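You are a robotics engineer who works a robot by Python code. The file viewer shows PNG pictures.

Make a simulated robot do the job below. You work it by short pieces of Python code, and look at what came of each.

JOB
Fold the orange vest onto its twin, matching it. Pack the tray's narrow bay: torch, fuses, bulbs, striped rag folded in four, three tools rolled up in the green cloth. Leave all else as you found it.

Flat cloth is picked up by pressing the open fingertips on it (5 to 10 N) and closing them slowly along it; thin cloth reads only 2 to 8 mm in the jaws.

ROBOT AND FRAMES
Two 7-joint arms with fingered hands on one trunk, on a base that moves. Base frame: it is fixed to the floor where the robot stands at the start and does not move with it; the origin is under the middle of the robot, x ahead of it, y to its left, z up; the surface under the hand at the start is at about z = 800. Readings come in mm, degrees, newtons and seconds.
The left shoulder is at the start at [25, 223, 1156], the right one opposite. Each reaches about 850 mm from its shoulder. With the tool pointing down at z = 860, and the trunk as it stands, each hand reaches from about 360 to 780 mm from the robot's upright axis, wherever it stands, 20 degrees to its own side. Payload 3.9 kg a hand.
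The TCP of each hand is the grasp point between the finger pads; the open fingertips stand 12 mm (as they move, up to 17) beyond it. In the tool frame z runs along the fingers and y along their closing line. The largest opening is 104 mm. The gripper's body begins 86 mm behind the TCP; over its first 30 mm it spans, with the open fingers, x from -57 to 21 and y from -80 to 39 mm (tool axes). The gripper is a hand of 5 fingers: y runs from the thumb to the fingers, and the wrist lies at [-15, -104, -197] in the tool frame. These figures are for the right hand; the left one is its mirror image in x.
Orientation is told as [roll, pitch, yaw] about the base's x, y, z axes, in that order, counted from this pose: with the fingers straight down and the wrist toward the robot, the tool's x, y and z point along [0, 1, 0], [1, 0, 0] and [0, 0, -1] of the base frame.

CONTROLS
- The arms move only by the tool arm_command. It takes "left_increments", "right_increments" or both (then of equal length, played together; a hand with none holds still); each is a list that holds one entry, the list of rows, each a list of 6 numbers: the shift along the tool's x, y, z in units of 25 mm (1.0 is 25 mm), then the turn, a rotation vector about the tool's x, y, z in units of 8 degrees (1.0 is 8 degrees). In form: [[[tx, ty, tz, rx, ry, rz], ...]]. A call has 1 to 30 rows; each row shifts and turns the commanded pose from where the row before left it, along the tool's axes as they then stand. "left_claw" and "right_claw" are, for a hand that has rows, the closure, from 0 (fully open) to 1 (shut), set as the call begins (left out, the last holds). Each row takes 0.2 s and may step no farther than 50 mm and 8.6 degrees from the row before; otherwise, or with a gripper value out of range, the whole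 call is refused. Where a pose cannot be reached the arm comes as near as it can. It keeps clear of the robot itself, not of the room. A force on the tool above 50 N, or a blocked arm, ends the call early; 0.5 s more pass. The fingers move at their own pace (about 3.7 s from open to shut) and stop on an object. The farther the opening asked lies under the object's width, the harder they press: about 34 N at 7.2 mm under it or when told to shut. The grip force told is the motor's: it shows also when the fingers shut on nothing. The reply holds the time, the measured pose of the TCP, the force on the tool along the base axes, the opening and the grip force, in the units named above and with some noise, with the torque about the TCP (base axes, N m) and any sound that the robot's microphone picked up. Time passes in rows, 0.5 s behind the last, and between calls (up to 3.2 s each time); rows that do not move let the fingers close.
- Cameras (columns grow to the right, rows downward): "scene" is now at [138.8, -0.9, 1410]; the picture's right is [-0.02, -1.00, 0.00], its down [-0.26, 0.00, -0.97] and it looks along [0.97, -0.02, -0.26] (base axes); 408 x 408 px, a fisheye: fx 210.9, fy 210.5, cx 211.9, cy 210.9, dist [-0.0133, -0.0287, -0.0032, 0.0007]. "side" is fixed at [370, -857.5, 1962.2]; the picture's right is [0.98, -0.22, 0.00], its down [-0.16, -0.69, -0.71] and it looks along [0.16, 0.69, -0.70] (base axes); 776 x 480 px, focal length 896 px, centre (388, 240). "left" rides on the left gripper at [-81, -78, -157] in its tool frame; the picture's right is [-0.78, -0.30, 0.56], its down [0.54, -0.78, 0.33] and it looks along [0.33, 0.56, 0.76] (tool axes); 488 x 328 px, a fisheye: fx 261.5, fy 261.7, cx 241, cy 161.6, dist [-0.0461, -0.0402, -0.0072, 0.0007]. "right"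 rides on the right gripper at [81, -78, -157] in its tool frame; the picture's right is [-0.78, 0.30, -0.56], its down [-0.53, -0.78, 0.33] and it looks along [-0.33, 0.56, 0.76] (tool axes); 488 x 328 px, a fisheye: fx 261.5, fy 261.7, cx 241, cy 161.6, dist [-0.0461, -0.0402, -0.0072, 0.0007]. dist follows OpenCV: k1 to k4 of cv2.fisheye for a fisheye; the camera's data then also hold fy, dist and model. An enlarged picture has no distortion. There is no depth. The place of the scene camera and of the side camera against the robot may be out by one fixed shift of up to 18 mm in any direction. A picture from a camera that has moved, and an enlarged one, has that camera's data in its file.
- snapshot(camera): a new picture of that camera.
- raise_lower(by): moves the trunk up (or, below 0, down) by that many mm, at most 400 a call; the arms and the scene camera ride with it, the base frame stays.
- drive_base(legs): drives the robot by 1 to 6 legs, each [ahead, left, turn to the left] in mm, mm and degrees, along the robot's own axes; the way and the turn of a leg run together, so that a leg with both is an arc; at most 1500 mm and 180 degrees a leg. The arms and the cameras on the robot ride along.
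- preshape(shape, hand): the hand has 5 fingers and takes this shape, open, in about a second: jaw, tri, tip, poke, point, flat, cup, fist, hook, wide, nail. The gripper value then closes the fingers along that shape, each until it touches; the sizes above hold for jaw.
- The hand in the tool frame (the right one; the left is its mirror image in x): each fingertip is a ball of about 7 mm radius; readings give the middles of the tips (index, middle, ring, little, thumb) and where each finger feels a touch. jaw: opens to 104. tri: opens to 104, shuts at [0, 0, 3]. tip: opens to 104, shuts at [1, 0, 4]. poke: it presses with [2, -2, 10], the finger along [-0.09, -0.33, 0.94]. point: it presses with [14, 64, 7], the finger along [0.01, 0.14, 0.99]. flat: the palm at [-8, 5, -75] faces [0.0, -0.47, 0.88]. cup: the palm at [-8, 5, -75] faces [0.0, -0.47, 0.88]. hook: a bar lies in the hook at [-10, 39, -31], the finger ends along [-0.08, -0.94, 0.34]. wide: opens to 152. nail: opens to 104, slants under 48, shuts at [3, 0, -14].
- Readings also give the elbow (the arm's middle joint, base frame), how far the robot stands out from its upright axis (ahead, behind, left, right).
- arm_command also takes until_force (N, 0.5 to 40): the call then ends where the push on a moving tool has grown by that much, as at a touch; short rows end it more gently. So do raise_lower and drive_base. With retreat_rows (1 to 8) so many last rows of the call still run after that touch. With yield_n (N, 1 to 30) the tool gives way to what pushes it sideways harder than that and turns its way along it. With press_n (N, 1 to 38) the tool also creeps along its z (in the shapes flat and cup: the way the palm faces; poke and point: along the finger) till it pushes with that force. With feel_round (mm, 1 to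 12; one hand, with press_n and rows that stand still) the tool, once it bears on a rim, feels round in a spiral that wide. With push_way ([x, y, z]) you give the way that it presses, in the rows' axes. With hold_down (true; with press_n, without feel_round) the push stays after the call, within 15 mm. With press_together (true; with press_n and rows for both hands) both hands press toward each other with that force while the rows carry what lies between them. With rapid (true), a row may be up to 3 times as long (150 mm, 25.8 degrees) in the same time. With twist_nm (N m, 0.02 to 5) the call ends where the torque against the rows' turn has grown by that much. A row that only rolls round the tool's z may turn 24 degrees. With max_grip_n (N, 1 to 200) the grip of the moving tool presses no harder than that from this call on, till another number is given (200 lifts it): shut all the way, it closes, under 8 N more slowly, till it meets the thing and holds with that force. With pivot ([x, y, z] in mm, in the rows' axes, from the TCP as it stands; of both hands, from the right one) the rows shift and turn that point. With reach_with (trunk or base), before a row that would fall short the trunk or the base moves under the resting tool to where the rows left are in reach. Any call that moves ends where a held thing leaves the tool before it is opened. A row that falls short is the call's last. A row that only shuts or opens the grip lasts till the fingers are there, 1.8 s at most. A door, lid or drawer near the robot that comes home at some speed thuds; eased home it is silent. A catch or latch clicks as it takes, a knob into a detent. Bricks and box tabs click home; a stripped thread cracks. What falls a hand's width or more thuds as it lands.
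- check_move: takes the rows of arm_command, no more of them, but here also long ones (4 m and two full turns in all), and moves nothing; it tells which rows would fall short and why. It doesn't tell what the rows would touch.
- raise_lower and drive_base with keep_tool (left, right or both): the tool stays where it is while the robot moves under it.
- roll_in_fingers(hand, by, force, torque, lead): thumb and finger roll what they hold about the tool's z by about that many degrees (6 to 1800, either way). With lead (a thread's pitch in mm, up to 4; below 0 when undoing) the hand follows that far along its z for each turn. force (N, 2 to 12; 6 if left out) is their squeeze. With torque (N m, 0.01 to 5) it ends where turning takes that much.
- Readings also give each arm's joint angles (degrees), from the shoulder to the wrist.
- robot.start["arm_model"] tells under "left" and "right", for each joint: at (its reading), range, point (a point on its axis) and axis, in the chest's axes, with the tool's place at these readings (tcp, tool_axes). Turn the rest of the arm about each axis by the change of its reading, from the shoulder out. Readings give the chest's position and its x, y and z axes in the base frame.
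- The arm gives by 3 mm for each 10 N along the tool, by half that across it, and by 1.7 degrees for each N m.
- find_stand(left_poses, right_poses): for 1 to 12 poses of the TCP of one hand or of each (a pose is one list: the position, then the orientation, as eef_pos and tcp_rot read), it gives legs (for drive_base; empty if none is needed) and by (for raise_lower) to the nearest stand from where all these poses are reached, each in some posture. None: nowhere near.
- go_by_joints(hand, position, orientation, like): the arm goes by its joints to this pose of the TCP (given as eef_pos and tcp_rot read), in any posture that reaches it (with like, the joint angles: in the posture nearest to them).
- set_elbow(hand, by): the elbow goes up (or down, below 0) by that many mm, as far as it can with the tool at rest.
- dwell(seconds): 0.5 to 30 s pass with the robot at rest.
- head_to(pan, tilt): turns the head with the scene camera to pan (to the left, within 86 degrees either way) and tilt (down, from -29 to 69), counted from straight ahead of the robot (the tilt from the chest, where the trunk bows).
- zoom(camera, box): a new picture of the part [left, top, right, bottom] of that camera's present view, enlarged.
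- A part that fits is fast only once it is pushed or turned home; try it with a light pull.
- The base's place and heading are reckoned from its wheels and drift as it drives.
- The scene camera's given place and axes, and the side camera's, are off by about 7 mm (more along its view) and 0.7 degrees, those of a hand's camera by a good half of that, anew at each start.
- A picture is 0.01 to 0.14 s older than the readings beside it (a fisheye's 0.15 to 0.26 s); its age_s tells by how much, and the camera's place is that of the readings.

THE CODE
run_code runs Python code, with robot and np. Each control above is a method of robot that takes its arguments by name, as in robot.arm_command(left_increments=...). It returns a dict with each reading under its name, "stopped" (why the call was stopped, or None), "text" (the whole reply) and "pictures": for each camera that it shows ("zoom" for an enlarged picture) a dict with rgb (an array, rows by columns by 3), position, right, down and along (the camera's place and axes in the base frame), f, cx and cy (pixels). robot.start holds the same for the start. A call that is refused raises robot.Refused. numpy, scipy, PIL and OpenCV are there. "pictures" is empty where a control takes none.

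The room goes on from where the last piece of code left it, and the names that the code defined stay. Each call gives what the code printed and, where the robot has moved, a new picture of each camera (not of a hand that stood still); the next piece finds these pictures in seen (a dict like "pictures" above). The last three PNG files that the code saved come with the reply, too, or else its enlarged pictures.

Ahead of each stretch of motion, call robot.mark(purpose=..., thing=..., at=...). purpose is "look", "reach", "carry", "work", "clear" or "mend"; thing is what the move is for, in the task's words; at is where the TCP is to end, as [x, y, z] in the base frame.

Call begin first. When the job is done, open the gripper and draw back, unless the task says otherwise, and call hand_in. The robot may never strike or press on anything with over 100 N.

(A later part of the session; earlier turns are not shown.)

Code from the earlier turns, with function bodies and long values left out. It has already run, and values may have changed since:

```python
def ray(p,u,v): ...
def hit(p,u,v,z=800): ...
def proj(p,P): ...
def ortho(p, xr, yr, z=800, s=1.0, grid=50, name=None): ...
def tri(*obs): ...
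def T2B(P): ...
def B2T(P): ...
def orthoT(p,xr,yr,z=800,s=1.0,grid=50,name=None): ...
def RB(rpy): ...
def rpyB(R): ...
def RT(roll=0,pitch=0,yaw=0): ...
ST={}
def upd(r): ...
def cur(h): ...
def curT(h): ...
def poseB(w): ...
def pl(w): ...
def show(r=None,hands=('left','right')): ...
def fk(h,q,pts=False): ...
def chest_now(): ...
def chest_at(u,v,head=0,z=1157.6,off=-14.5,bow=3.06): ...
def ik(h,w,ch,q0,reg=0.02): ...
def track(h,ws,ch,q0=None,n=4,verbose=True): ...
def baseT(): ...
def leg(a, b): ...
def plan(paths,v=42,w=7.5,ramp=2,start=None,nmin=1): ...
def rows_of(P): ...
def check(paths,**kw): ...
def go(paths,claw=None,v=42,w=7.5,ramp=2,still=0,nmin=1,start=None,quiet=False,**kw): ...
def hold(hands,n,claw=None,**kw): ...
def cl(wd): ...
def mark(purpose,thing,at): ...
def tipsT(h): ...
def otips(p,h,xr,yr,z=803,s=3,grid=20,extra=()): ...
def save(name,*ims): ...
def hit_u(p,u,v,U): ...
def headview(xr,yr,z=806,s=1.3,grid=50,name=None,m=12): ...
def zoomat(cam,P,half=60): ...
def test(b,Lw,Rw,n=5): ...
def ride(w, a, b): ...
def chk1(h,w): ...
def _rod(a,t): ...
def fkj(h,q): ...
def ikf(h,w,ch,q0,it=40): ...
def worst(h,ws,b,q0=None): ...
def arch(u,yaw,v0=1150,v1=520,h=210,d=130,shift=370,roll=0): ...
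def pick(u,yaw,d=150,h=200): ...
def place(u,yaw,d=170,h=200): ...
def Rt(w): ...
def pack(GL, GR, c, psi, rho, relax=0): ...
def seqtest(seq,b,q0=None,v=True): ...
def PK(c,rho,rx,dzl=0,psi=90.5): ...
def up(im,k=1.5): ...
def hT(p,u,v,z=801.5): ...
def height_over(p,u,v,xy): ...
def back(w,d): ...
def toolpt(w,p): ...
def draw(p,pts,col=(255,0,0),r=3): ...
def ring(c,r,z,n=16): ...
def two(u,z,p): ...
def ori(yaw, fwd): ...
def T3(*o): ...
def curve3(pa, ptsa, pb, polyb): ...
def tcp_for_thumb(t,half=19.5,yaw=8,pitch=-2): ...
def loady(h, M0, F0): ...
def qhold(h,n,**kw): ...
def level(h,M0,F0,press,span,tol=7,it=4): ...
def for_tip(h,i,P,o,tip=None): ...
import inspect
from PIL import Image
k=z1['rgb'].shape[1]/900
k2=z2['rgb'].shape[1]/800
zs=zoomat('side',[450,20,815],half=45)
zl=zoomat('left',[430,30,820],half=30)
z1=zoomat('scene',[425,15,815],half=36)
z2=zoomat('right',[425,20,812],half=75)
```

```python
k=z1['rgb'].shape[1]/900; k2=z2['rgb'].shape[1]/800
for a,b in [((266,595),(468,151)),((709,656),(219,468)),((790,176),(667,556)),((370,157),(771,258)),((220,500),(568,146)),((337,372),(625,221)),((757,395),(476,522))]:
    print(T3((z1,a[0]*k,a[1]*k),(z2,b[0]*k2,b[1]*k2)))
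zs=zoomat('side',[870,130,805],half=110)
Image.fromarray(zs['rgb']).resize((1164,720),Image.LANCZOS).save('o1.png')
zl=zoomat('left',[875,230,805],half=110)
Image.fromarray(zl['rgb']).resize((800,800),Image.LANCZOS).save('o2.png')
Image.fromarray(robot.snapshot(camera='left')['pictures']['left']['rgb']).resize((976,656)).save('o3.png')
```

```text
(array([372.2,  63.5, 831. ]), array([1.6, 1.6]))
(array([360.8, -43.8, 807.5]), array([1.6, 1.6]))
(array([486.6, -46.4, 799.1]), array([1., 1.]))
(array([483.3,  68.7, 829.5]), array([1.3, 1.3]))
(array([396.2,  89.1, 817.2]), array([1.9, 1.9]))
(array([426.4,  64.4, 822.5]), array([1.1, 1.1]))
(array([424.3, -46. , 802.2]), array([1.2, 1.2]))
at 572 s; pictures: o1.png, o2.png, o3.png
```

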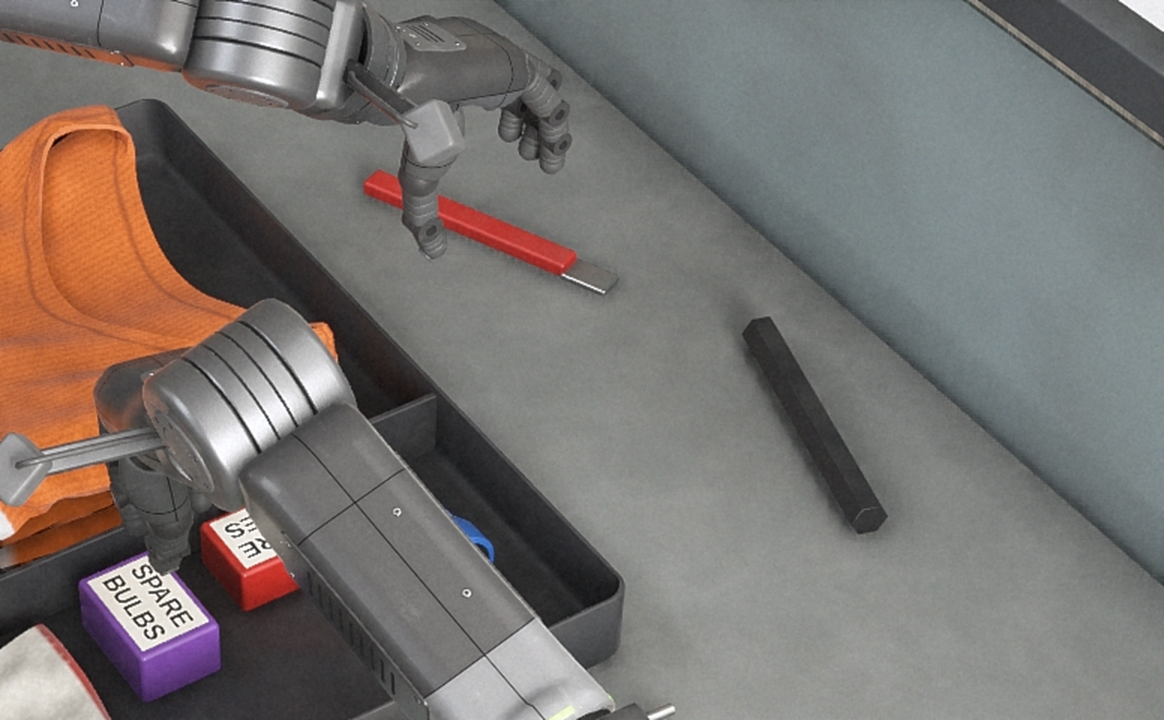

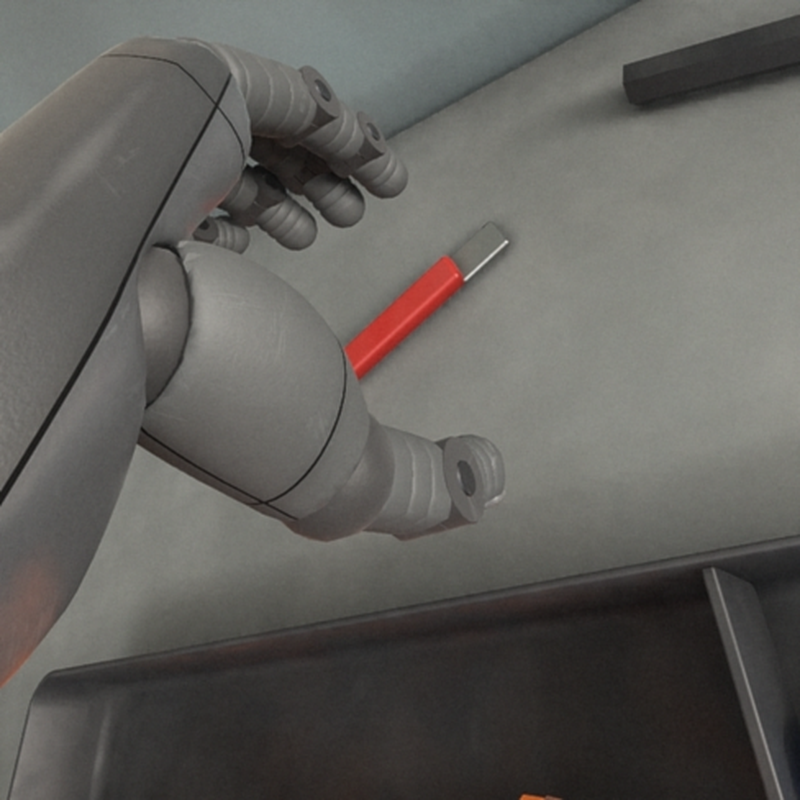

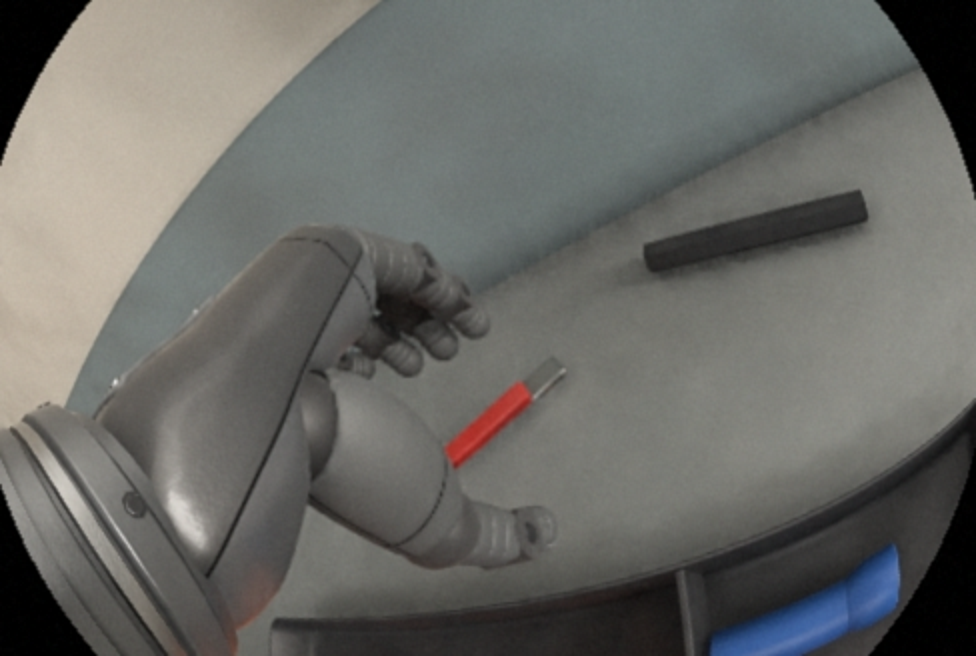

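```python
pl_=robot.snapshot(camera='left')['pictures']['left']
zk=zoomat('scene',[875,245,806],half=32)
zs=zoomat('side',[875,245,806],half=50)
a=orthoT(zk,(800,960),(130,370),z=812,s=3,grid=20)
b=orthoT(zs,(800,960),(130,370),z=812,s=3,grid=20)
c=orthoT(zl,(800,960),(130,370),z=812,s=3,grid=20)
save('o1.png',a,c)
save('o2.png',b)
zh=zoomat('left',[945,0,811],half=75)
zs2=zoomat('side',[945,0,811],half=50)
d=orthoT(zh,(870,1030),(-120,120),z=811,s=3,grid=20)
e=orthoT(zs2,(870,1030),(-120,120),z=811,s=3,grid=20)
save('o3.png',d,e)
```

```text
at 572 s; pictures: o1.png, o2.png, o3.png
```

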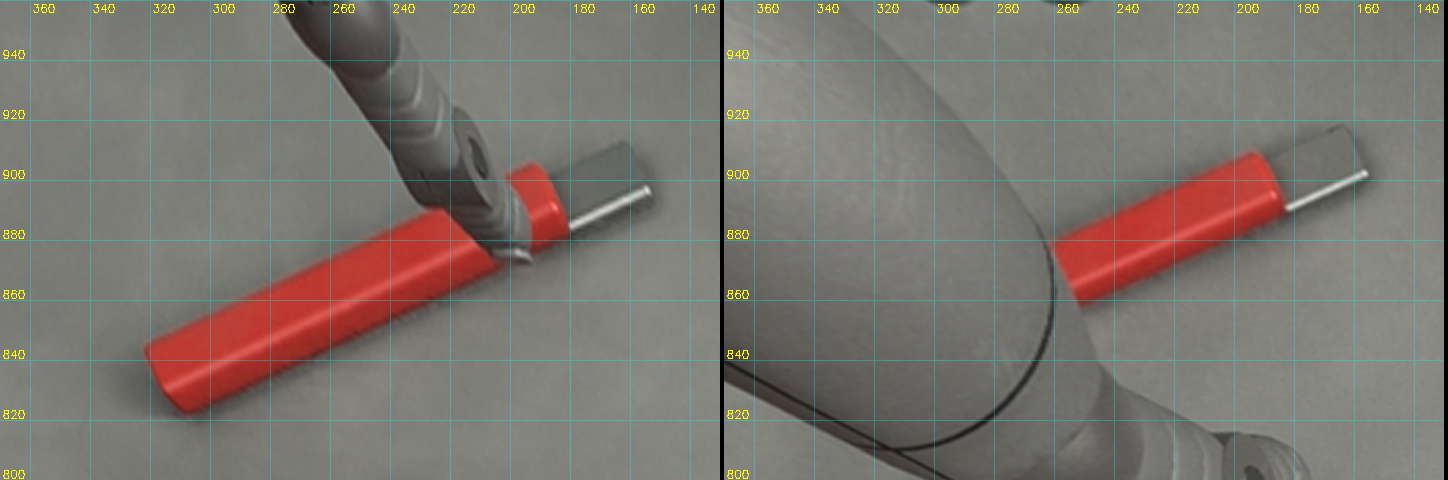

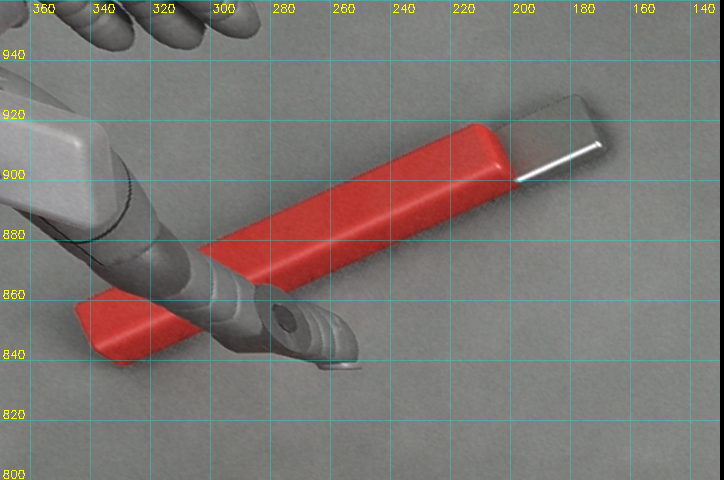

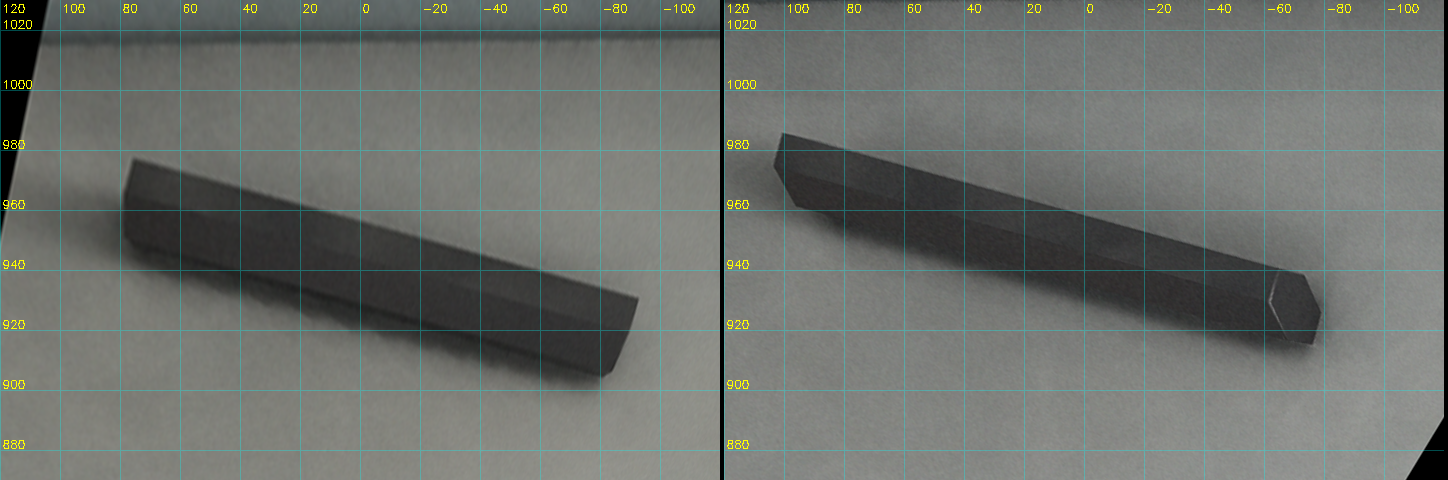

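```python
ps=robot.snapshot(camera='side')['pictures']['side']
for z in (1200,1225,1250,1275):
    print(z,hT(ps,105,348,z),hT(ps,35,203,z),hT(ps,248,287,z))
zc=robot.zoom(camera='side',box=[0,240,388,480])['pictures']['zoom']
Image.fromarray(zc['rgb']).resize((1164,720)).save('o1.png')
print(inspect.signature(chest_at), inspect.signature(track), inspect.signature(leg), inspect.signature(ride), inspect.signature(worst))
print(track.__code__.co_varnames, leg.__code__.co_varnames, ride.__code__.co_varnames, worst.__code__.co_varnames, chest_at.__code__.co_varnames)
print(chest_at(199,-10,22))
```

```text
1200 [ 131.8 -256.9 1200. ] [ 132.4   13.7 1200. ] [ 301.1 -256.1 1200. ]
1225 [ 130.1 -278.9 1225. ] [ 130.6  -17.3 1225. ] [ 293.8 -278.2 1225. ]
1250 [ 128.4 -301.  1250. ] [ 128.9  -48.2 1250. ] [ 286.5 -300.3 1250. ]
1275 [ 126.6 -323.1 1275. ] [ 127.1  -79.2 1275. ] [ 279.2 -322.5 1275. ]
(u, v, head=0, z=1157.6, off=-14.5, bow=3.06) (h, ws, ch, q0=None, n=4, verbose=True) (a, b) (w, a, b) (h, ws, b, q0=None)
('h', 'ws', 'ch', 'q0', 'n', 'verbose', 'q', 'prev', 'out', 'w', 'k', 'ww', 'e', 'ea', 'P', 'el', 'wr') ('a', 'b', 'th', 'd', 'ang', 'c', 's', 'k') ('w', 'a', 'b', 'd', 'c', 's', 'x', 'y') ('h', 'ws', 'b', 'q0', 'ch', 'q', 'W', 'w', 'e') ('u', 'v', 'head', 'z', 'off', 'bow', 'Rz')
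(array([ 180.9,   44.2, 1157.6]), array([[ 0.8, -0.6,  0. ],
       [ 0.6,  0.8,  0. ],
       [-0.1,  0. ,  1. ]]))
at 572 s; pictures: o1.png
```

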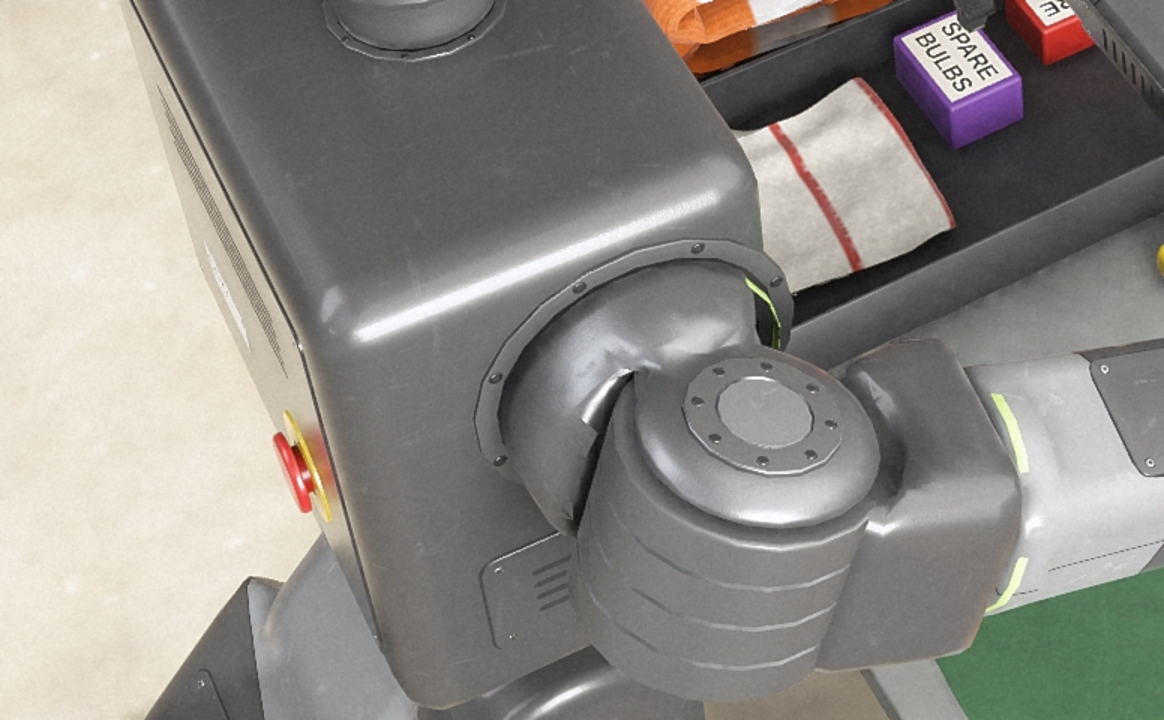

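```python
print('knife'); t=track('left',[[850,215,900,0,-6,20],[872,250,850,0,0,24.5],[872,250,814,0,0,24.5]],chest_now())
for b in [(199,-10,22),(199,20,18),(199,-40,28)]:
    print('hex',b); t=track('right',[[760,-60,930,0,-8,20],[900,-10,880,0,-6,-10],[941,-4,850,0,-4,-15.3],[941,-4,815,0,-4,-15.3]],chest_at(*b))
qR=t[-1][0]
print(robot.start['arm_model']['right']['joints'] if 'joints' in robot.start['arm_model']['right'] else robot.start['arm_model']['right'])
```

```text
knife
l [850. 215. 900.   0.  -6.  20.] err 0 0 [ 87  50 -93  74  52 -53  59] elbow [ 447.  289. 1132.] wrist [ 728.  187. 1085.]
l [872.  250.  850.    0.    0.   24.5] err 0 0 [ 82  42 -92  52  62 -50  47] elbow [ 476.  254. 1110.] wrist [ 771.  220. 1047.]
l [872.  250.  814.    0.    0.   24.5] err 0 0 [ 79  39 -92  48  62 -46  47] elbow [ 480.  244. 1093.] wrist [ 771.  220. 1011.]
hex (199, -10, 22)
r [760. -60. 930.   0.  -8.  20.] err 0 0 [ 63  61 -62 120  40 -73  60] elbow [ 554. -407. 1074.] wrist [ 642. -119. 1111.]
r [900. -10. 880.   0.  -6. -10.] err 0 0 [ 69  32 -66  76  27 -81  72] elbow [ 611. -257. 1046.] wrist [ 775.   -3. 1065.]
r [941.   -4.  850.    0.   -4.  -15.3] err 0 0 [ 71  24 -66  56  27 -74  71] elbow [ 615. -208. 1046.] wrist [ 823.   13. 1039.]
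r [941.   -4.  815.    0.   -4.  -15.3] err 0 0 [ 68  22 -67  52  25 -70  72] elbow [ 610. -201. 1033.] wrist [ 823.   13. 1004.]
hex (199, 20, 18)
r [760. -60. 930.   0.  -8.  20.] err 0 0 [ 63  60 -62 118  42 -70  56] elbow [ 529. -398. 1074.] wrist [ 642. -119. 1111.]
r [900. -10. 880.   0.  -6. -10.] err 0 0 [ 69  31 -66  75  28 -78  69] elbow [ 595. -246. 1046.] wrist [ 775.   -3. 1065.]
r [941.   -4.  850.    0.   -4.  -15.3] err 0 0 [ 71  22 -66  54  27 -72  68] elbow [ 601. -194. 1048.] wrist [ 823.   13. 1039.]
r [941.   -4.  815.    0.   -4.  -15.3] err 0 0 [ 69  20 -67  50  26 -68  69] elbow [ 596. -186. 1034.] wrist [ 823.   13. 1004.]
hex (199, -40, 28)
r [760. -60. 930.   0.  -8.  20.] err 0 0 [ 62  64 -63 123  38 -76  66] elbow [ 584. -415. 1083.] wrist [ 642. -119. 1111.]
r [900. -10. 880.   0.  -6. -10.] err 0 0 [ 68  37 -66  80  27 -84  76] elbow [ 633. -271. 1049.] wrist [ 775.   -3. 1065.]
r [941.   -4.  850.    0.   -4.  -15.3] err 0 0 [ 70  29 -66  61  27 -77  75] elbow [ 635. -225. 1047.] wrist [ 823.   13. 1039.]
r [941.   -4.  815.    0.   -4.  -15.3] err 0 0 [ 67  28 -67  57  26 -73  76] elbow [ 630. -219. 1033.] wrist [ 823.   13. 1004.]
{'at': [69.49, 31.15, -68.86, 118.78, 38.95, -98.44, 73.51], 'range': [[-66.0, 170.0], [-23.0, 147.0], [-147.0, 147.0], [2.0, 144.0], [-164.0, 164.0], [-115.0, 115.0], [-172.0, 172.0]], 'point': [[38.8, -154.9, 0.4], [38.8, -224.4, 0.3], [117.6, -275.2, -29.1], [313.1, -377.8, -94.4], [344.4, -287.4, -69.6], [369.1, -92.4, -9.3], [404.5, -92.3, -51.4]], 'axis': [[0.0001, -1.0, -0.0012], [-0.3493, 0.0011, -0.937], [0.802, -0.5168, -0.2996], [0.1511, -0.3097, 0.9388], [0.1205, 0.9483, 0.2935], [0.7343, -0.2841, 0.6166], [0.6432, 0.0005, -0.7657]], 'slides': [False, False, False, False, False, False, False], 'tcp':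 [483.9, -77.2, -200.7], 'tool_axes': [[-0.0001, 1.0, 0.0006], [0.9986, 0.0001, 0.0528], [0.0528, 0.0006, -0.9986]]}
at 572 s; pictures: none, as the robot has not moved
```

```python
SB=(199,20,18)
now=tuple(baseT())
wR=ride([830,-30,915,0,-6,0],SB,now); print(wR)
mark('reach','red knife',[872,250,814])
P={'left':[[845,205,905,0,-6,19],[872,250,852,0,-0.5,24.5]],'right':[[680,-230,935,0,-6,25],list(wR)]}
r=check(P); print(r['text'][:50])
r=go(P,claw={'left':cl(42),'right':cl(52)})
zl=zoomat('left',[872,250,811],half=90)
a=otips(zl,'left',(810,940),(150,340),z=811,s=4,grid=20)
save('o1.png',a)
zk=zoomat('scene',[875,245,806],half=32)
Image.fromarray(zk['rgb']).resize((800,800),Image.LANCZOS).save('o2.png')
```

```text
[ 783.2 -415.6  915.     0.    -6.   -18.2]
15 rows; every row is in reach
left fingertips at the last pose, as now bent (base frame): [[783.0, 539.0, 849.0], [772.0, 551.0, 849.0], [760.0, 564.0, 853.0], [750.0, 575.0, 866.0], [716.0, 485.0, 849.0]]
right fingertips at the last pose, as now bent (base frame): [[887.0, -142.0, 912.0], [887.0, -159.0, 912.0], [887.0, -176.0, 916.0], [887.0, -191.0, 928.0], [860.0, -148.0, 910.0]]
every row is in reach
left fingertips at the last 
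L [872.1 249.7 852.7  -0.2  -0.8  24.4] F [ 0.2 -0.3  0.1] w 41.9 g 0.0 q [83, 43, -93, 54, 62, -49, 49]
R [ 781.1 -417.8  914.1    0.2   -5.9  -18.4] F [0.  0.  0.2] w 50.6 g 0.2 q [66, 44, -63, 100, 33, -83, 67]
t 575.5 base [ 199.3 -171. ] -0.2 chest [ 184.9 -172.4 1158.6] trunk [-274.0, 117.0]
at 575 s; pictures: scene, right, left, side, o1.png, o2.png
```

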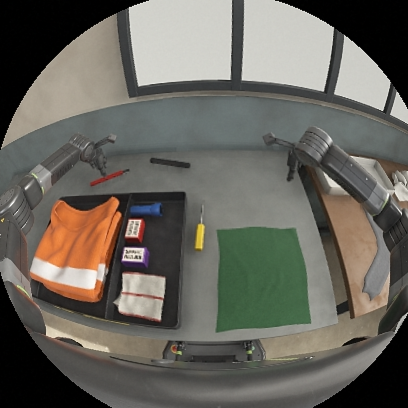

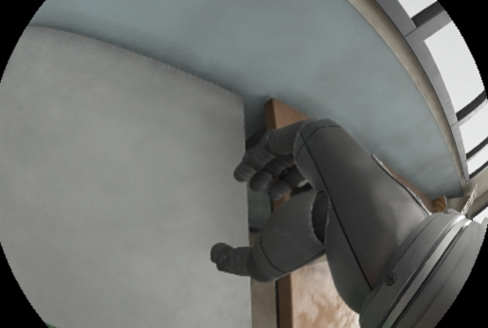

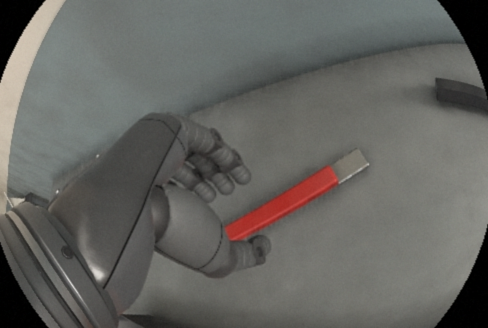

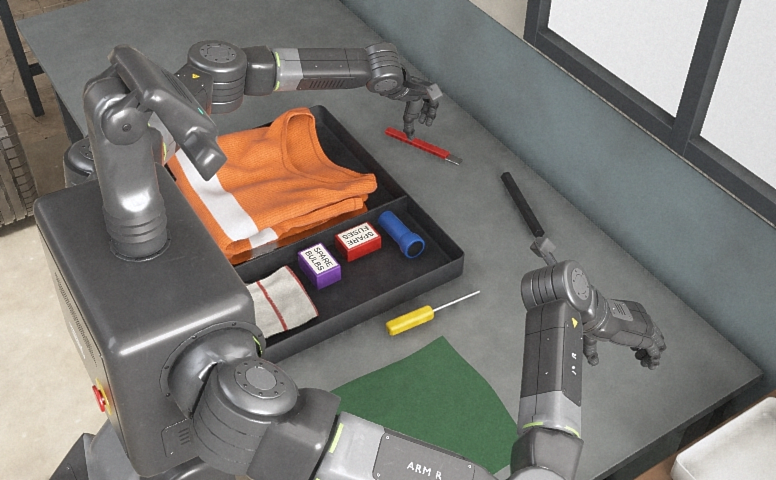

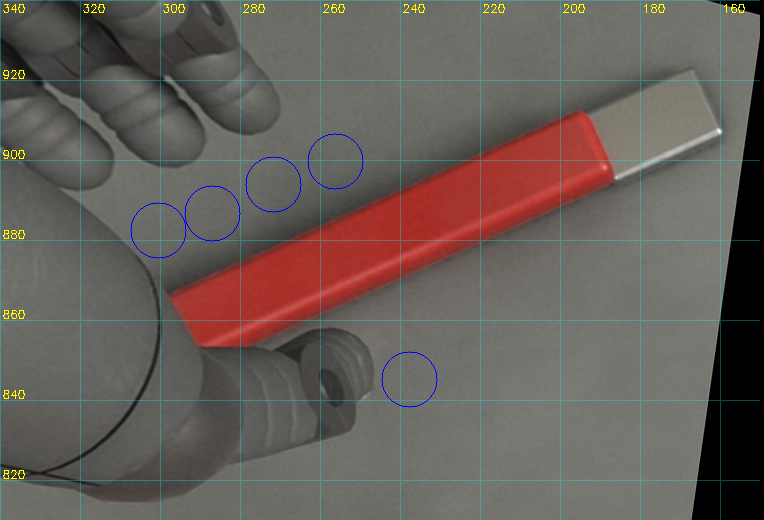

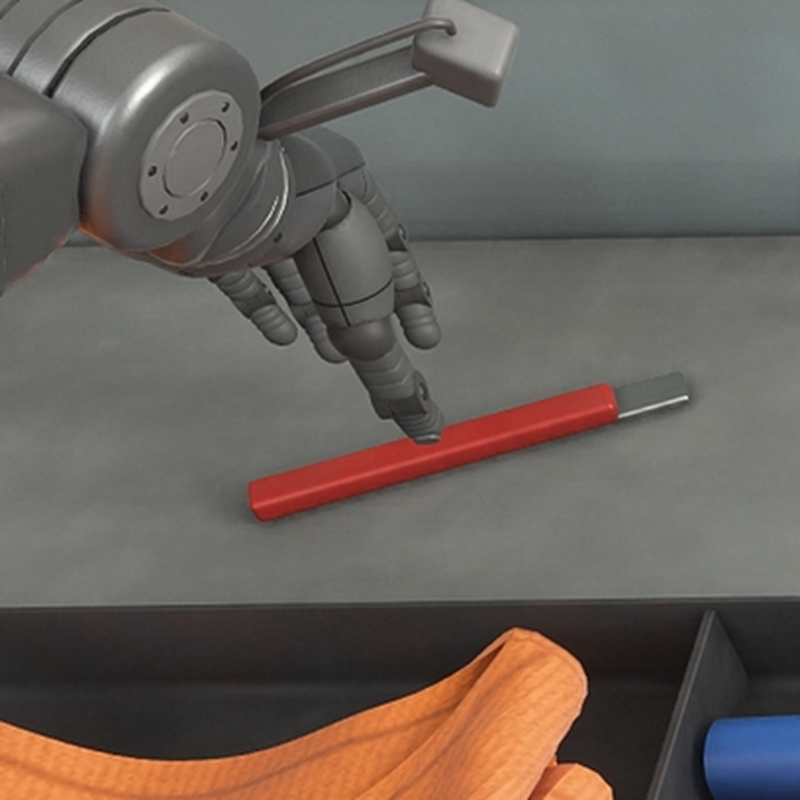

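```python
F0L=np.array(ST['left_wrist_force']); M0L=np.array(ST['left_moment'])
r=go({'left':[[877,251,824,0,-0.5,24.2]]},v=16,quiet=True)
r=go({'left':[[877,251,808]]},v=4,ramp=0,until_force=2)
print(tipsT('left'))
r=hold(['left'],8,claw={'left':1},press_n=2,max_grip_n=20)
print(tipsT('left')); print([l for l in r['text'].split('\n') if 'left_touch' in l])
zl=zoomat('left',[877,251,811],half=70)
Image.fromarray(zl['rgb']).resize((800,800),Image.LANCZOS).save('o1.png')
```

```text
STOPPED: stopped in row 4 (left hand): the force on the tool changed by as much as was asked; the commanded pose now lies on the row's line, as far along as the tool got
L [877.  250.9 811.3   0.   -0.3  24.4] F [ 0.2 -0.1  0.1] w 42.1 g 0.1 q [79, 39, -92, 46, 62, -45, 47]
t 578.2 base [ 199.3 -171. ] -0.2 chest [ 185.2 -172.4 1158.6] trunk [-273.0, 118.0]
[[904.6 257.2 806.9]
 [898.8 272.9 807.5]
 [891.6 288.  810.7]
 [887.4 301.5 822.9]
 [850.  238.9 807.4]]
L [877.2 251.4 811.1  -0.   -0.4  24.4] F [0.1 0.7 3.2] w 9.7 g 19.8 q [79, 39, -92, 46, 62, -45, 46]
t 581.7 base [ 199.3 -171. ] -0.2 chest [ 184.7 -172.5 1158.6] trunk [-273.0, 118.0]
[[891.9 250.8 806.7]
 [883.4 266.8 808. ]
 [876.4 280.2 810.5]
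 [867.7 294.3 823.2]
 [864.9 244.4 808.6]]
['left_touch: [[-6.6, 7.5, 4.6], [9.9, 7.4, 4.4], [27.0, 5.7, 0.3], -, [-0.9, -10.4, 2.7]]']
at 582 s; pictures: scene, left, side, o1.png
```

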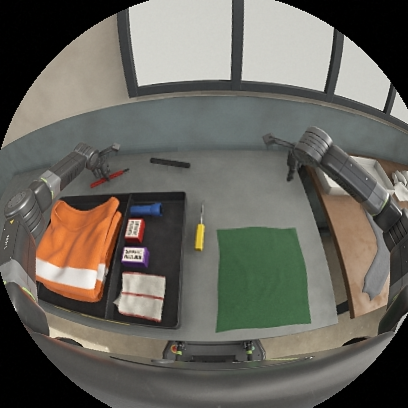

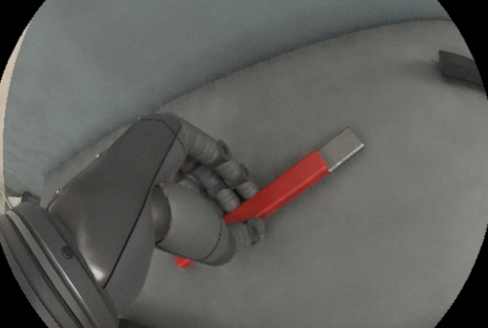

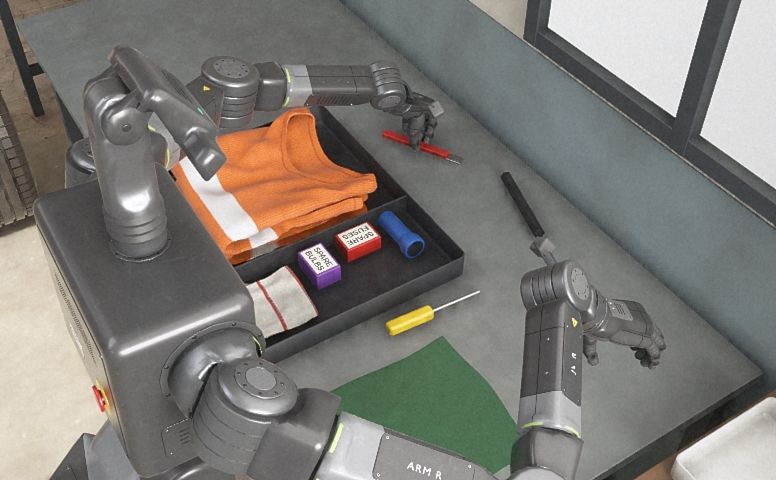

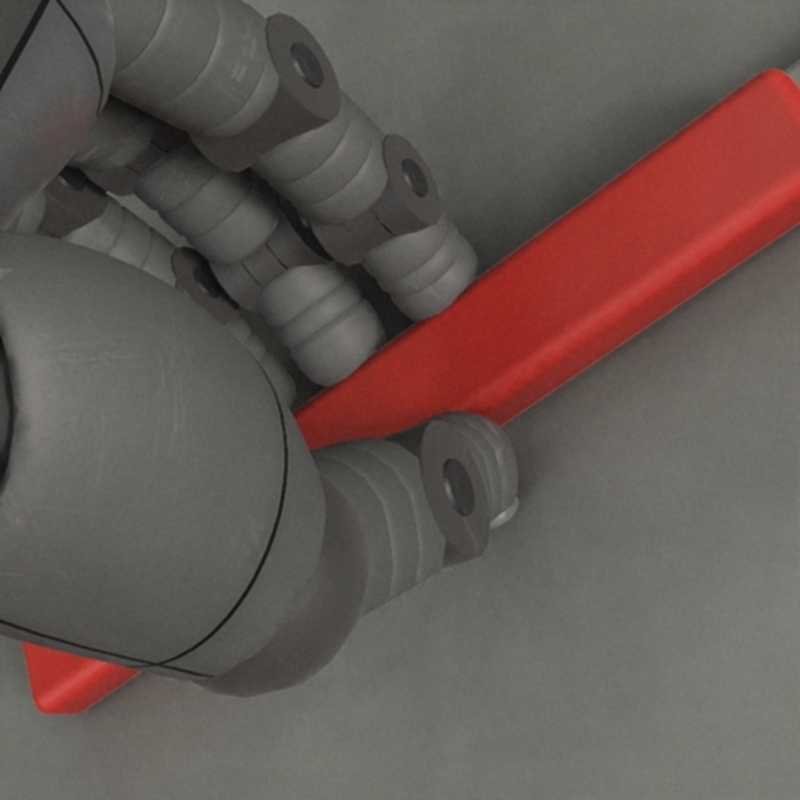

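```python
mark('carry','red knife',[520,-310,815])
r=go({'left':[[877,251,835],[850,215,920,0,0,18],[760,90,975,0,0,3]]},v=32)
zl=zoomat('left',list(curT('left')[:3]),half=140)
a=otips(zl,'left',(700,820),(-30,210),z=975+0,s=4,grid=20)
save('o1.png',a)
print(leg(tuple(baseT()),SB))
```

```text
L [759.8  89.5 974.6   0.3   0.    2.9] F [ 0.3 -0.  -0.6] w 9.7 g 20.1 q [94, 54, -89, 100, 61, -69, 55]
t 584.6 base [ 199.3 -171. ] -0.2 chest [ 184.2 -172.6 1160. ] trunk [-273.0, 118.0]
[29.329649630556563, 189.53924141361878, 18.2]
at 585 s; pictures: scene, left, side, o1.png
```

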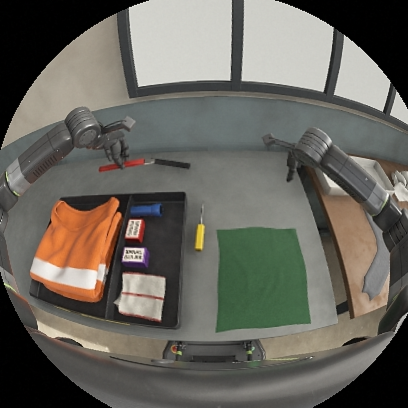

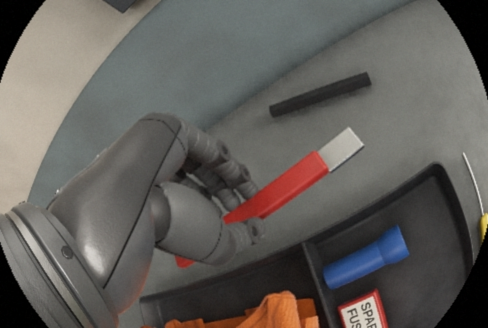

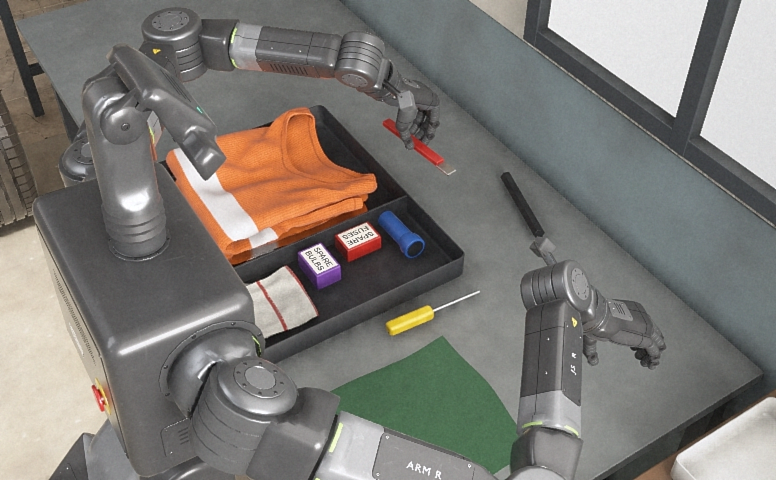

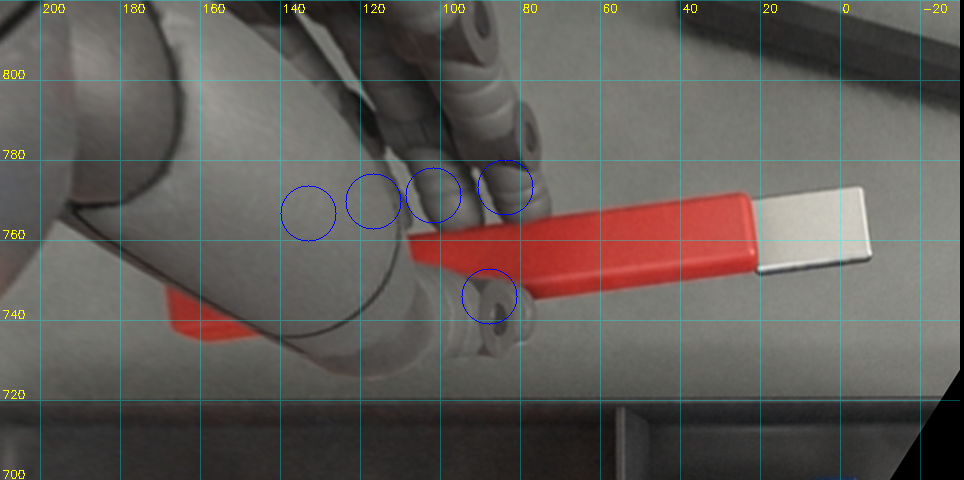

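```python
mark('reach','black hex bar',[941,-4,815])
r=robot.drive_base(legs=[leg(tuple(baseT()),SB)]); upd(r); show(r)
zr=zoomat('right',[941,-4,811],half=110)
a=otips(zr,'right',(870,1030),(-120,120),z=810,s=3.5,grid=20)
zk=zoomat('scene',[941,-4,806],half=32)
b=orthoT(zk,(870,1030),(-120,120),z=810,s=3.5,grid=20)
save('o1.png',a);save('o2.png',b)
```

```text
L [648.4 445.9 973.4   0.    0.2  21.1] F [ 0.2 -0.1 -1. ] w 9.7 g 19.8 q [94, 54, -89, 100, 62, -69, 54]
R [826.8 -29.5 914.2   0.2  -5.9  -0.2] F [ 0.2 -0.1  0. ] w 50.6 g 0.0 q [66, 44, -63, 100, 32, -83, 67]
t 586.7 base [194.6  21.2] 18.2 chest [ 183.2   17.5 1160. ] trunk [-275.0, 117.0]
at 587 s; pictures: scene, right, left, side, o1.png, o2.png
```

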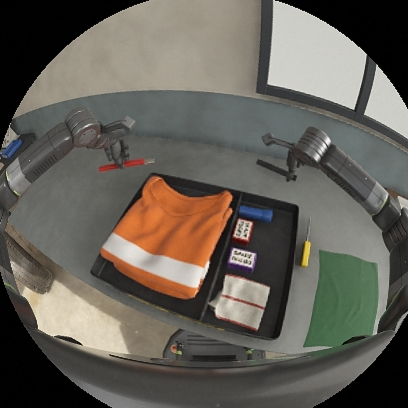

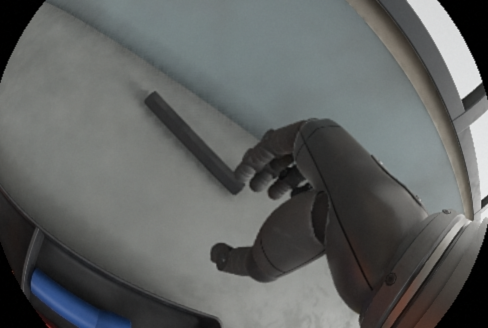

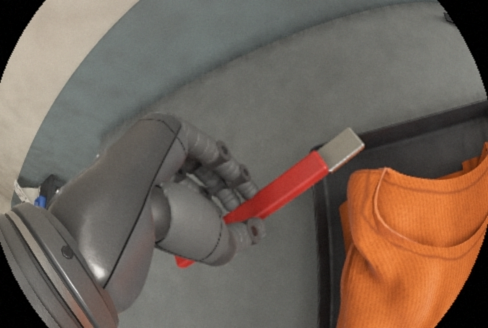

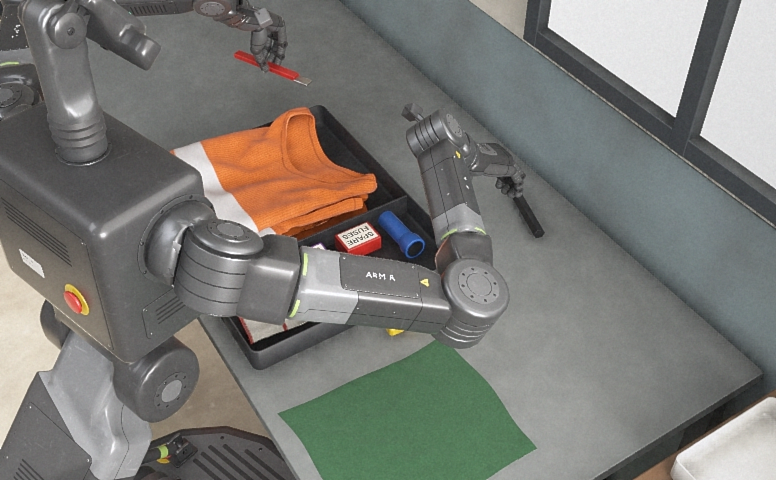

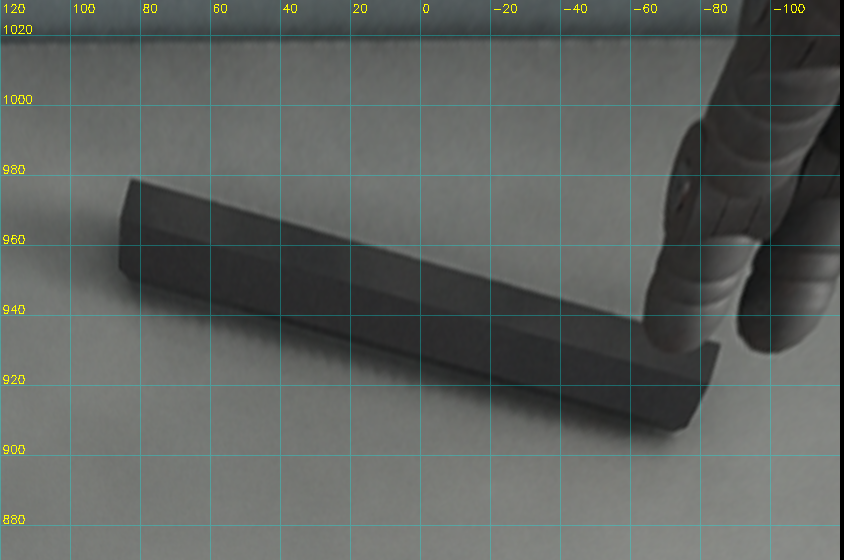

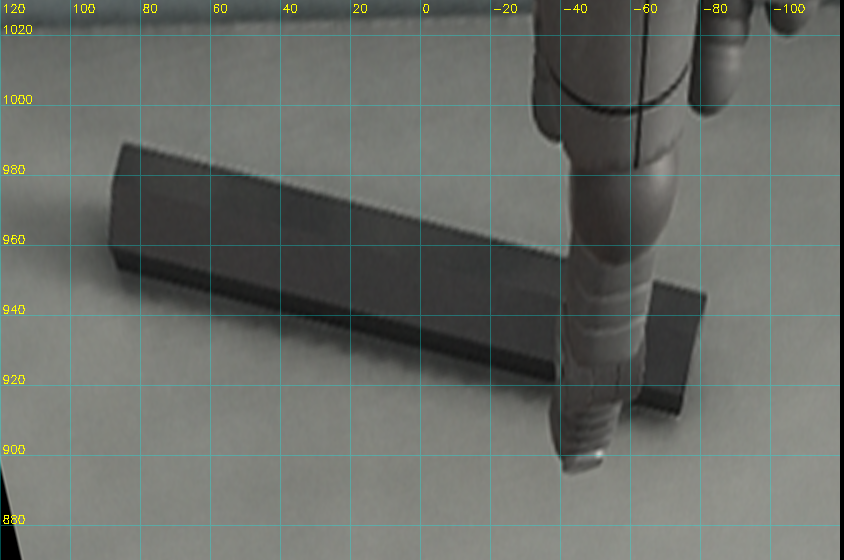

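```python
P={'right':[[915,0,872,0,-4,-11],[941,6,838,0,-2,-15.5],[941,6,826,0,-2,-15.5]]}
r=check({'right':P['right']+[[941,6,811,0,-2,-15.5]]}); print(r['text'][:80])
if 'every row is in reach' in r['text']:
    r=go(P,claw={'right':cl(46)},v=30)
    zr=zoomat('right',[941,6,811],half=110)
    a=otips(zr,'right',(880,1000),(-100,100),z=810,s=4,grid=20)
    save('o1.png',a)
```

```text
7 rows; every row is in reach
right fingertips at the last pose, as now bent (base frame): [[923.0, 312.0, 808.0], [924.0, 295.0, 808.0], [925.0, 278.0, 812.0], [928.0, 263.0, 824.0], [857.0, 302.0, 807.0]]
every row is in reach
right fingertips at the last pose, as now bent (base frame
R [941.3   5.2 825.6   0.   -1.9 -15.5] F [0.1 0.1 0.3] w 46.2 g 0.1 q [69, 18, -63, 48, 26, -69, 66]
t 588.7 base [194.5  21.1] 18.1 chest [ 184.    16.9 1160. ] trunk [-275.0, 117.0]
at 589 s; pictures: scene, right, side, o1.png
```

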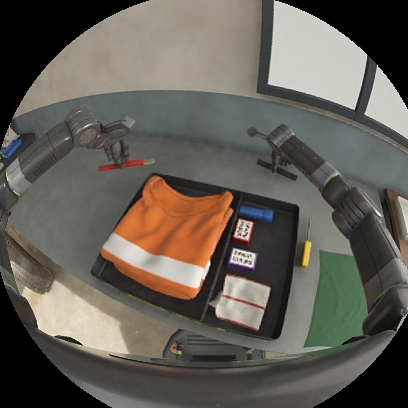

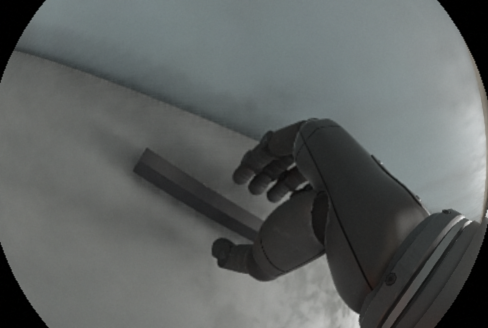

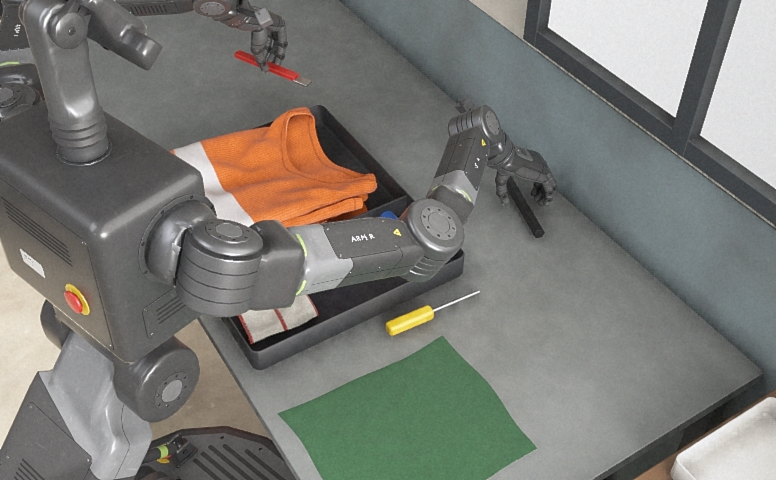

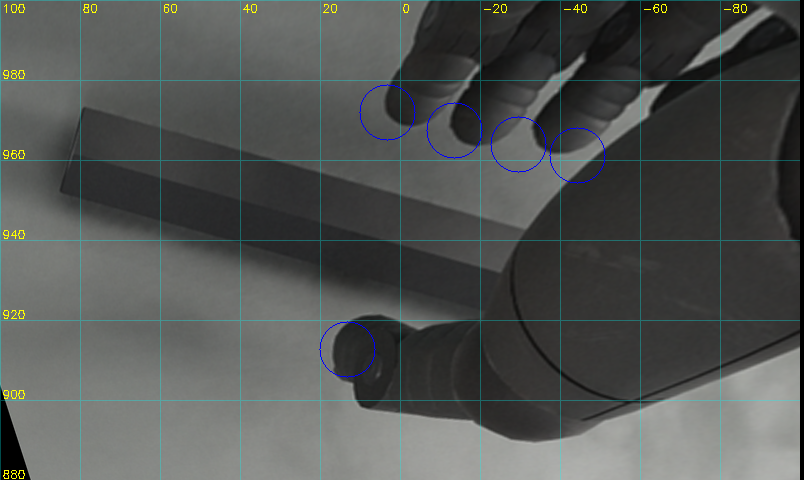

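```python
F0R=np.array(ST['right_wrist_force']); M0R=np.array(ST['right_moment'])
r=go({'right':[[940.5,5.5,807]]},v=4,ramp=0,until_force=2)
r=hold(['right'],8,claw={'right':1},press_n=1.5,max_grip_n=200)
print(tipsT('right')); print([l for l in r['text'].split('\n') if 'right_touch' in l])
mark('carry','black hex bar',[520,-310,826])
c=curT('right')
r=go({'right':[[c[0]-3,c[1],845]]},v=10,still=2)
print(np.array(ST['right_wrist_force'])-F0R, np.array(ST['right_moment'])-M0R)
print(tipsT('right')); print([l for l in r['text'].split('\n') if 'right_touch' in l])
zr=zoomat('right',[938,20,842],half=90)
Image.fromarray(zr['rgb']).resize((800,800),Image.LANCZOS).save('o1.png')
zs=zoomat('side',[938,5,842],half=40)
Image.fromarray(zs['rgb']).save('o2.png')
```

```text
STOPPED: stopped in row 5 (right hand): the force on the tool changed by as much as was asked; the commanded pose now lies on the row's line, as far along as the tool got
R [941.4   6.6 813.7   0.   -1.9 -15.4] F [ 0.2 -0.3  2.2] w 46.0 g 0.1 q [68, 18, -63, 46, 25, -68, 66]
t 590.3 base [194.5  21.1] 18.1 chest [ 184.   17. 1160.] trunk [-275.0, 117.0]
R [940.7   5.6 813.4   0.   -2.  -15.5] F [0.  0.  2.3] w 17.0 g 34.2 q [68, 18, -63, 46, 25, -68, 66]
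t 594.2 base [194.5  21.1] 18.1 chest [ 183.6   17.  1160. ] trunk [-275.0, 117.0]
[[960.1   8.2 810. ]
 [954.8  -8.6 810.9]
 [946.4 -23.8 813.2]
 [943.3 -39.2 826.2]
 [930.   11.3 810.8]]
['right_touch: [[7.8, 13.5, 5.0], [-10.3, 12.1, 4.3], [-26.8, 9.5, 0.4], -, [1.9, -8.0, 1.1]]']
R [938.3   5.9 844.3   0.   -2.  -15.5] F [ 0.4 -0.1 -1. ] w 17.5 g 34.1 q [70, 19, -62, 51, 26, -72, 65]
t 595.8 base [194.5  21.1] 18.2 chest [ 184.1   17.  1160. ] trunk [-275.0, 117.0]
[ 0.3 -0.1 -1.3] [0. 0. 0.]
[[955.6   5.5 841.3]
 [950.9  -7.9 842.6]
 [944.  -23.5 844.1]
 [940.9 -39.  857.1]
 [926.9  10.  841.7]]
['right_touch: [[4.8, 13.6, 5.1], [-9.3, 11.4, 2.6], [-27.2, 9.5, 0.7], -, [-0.4, -7.6, 0.9]]']
at 596 s; pictures: scene, right, side, o1.png, o2.png
```

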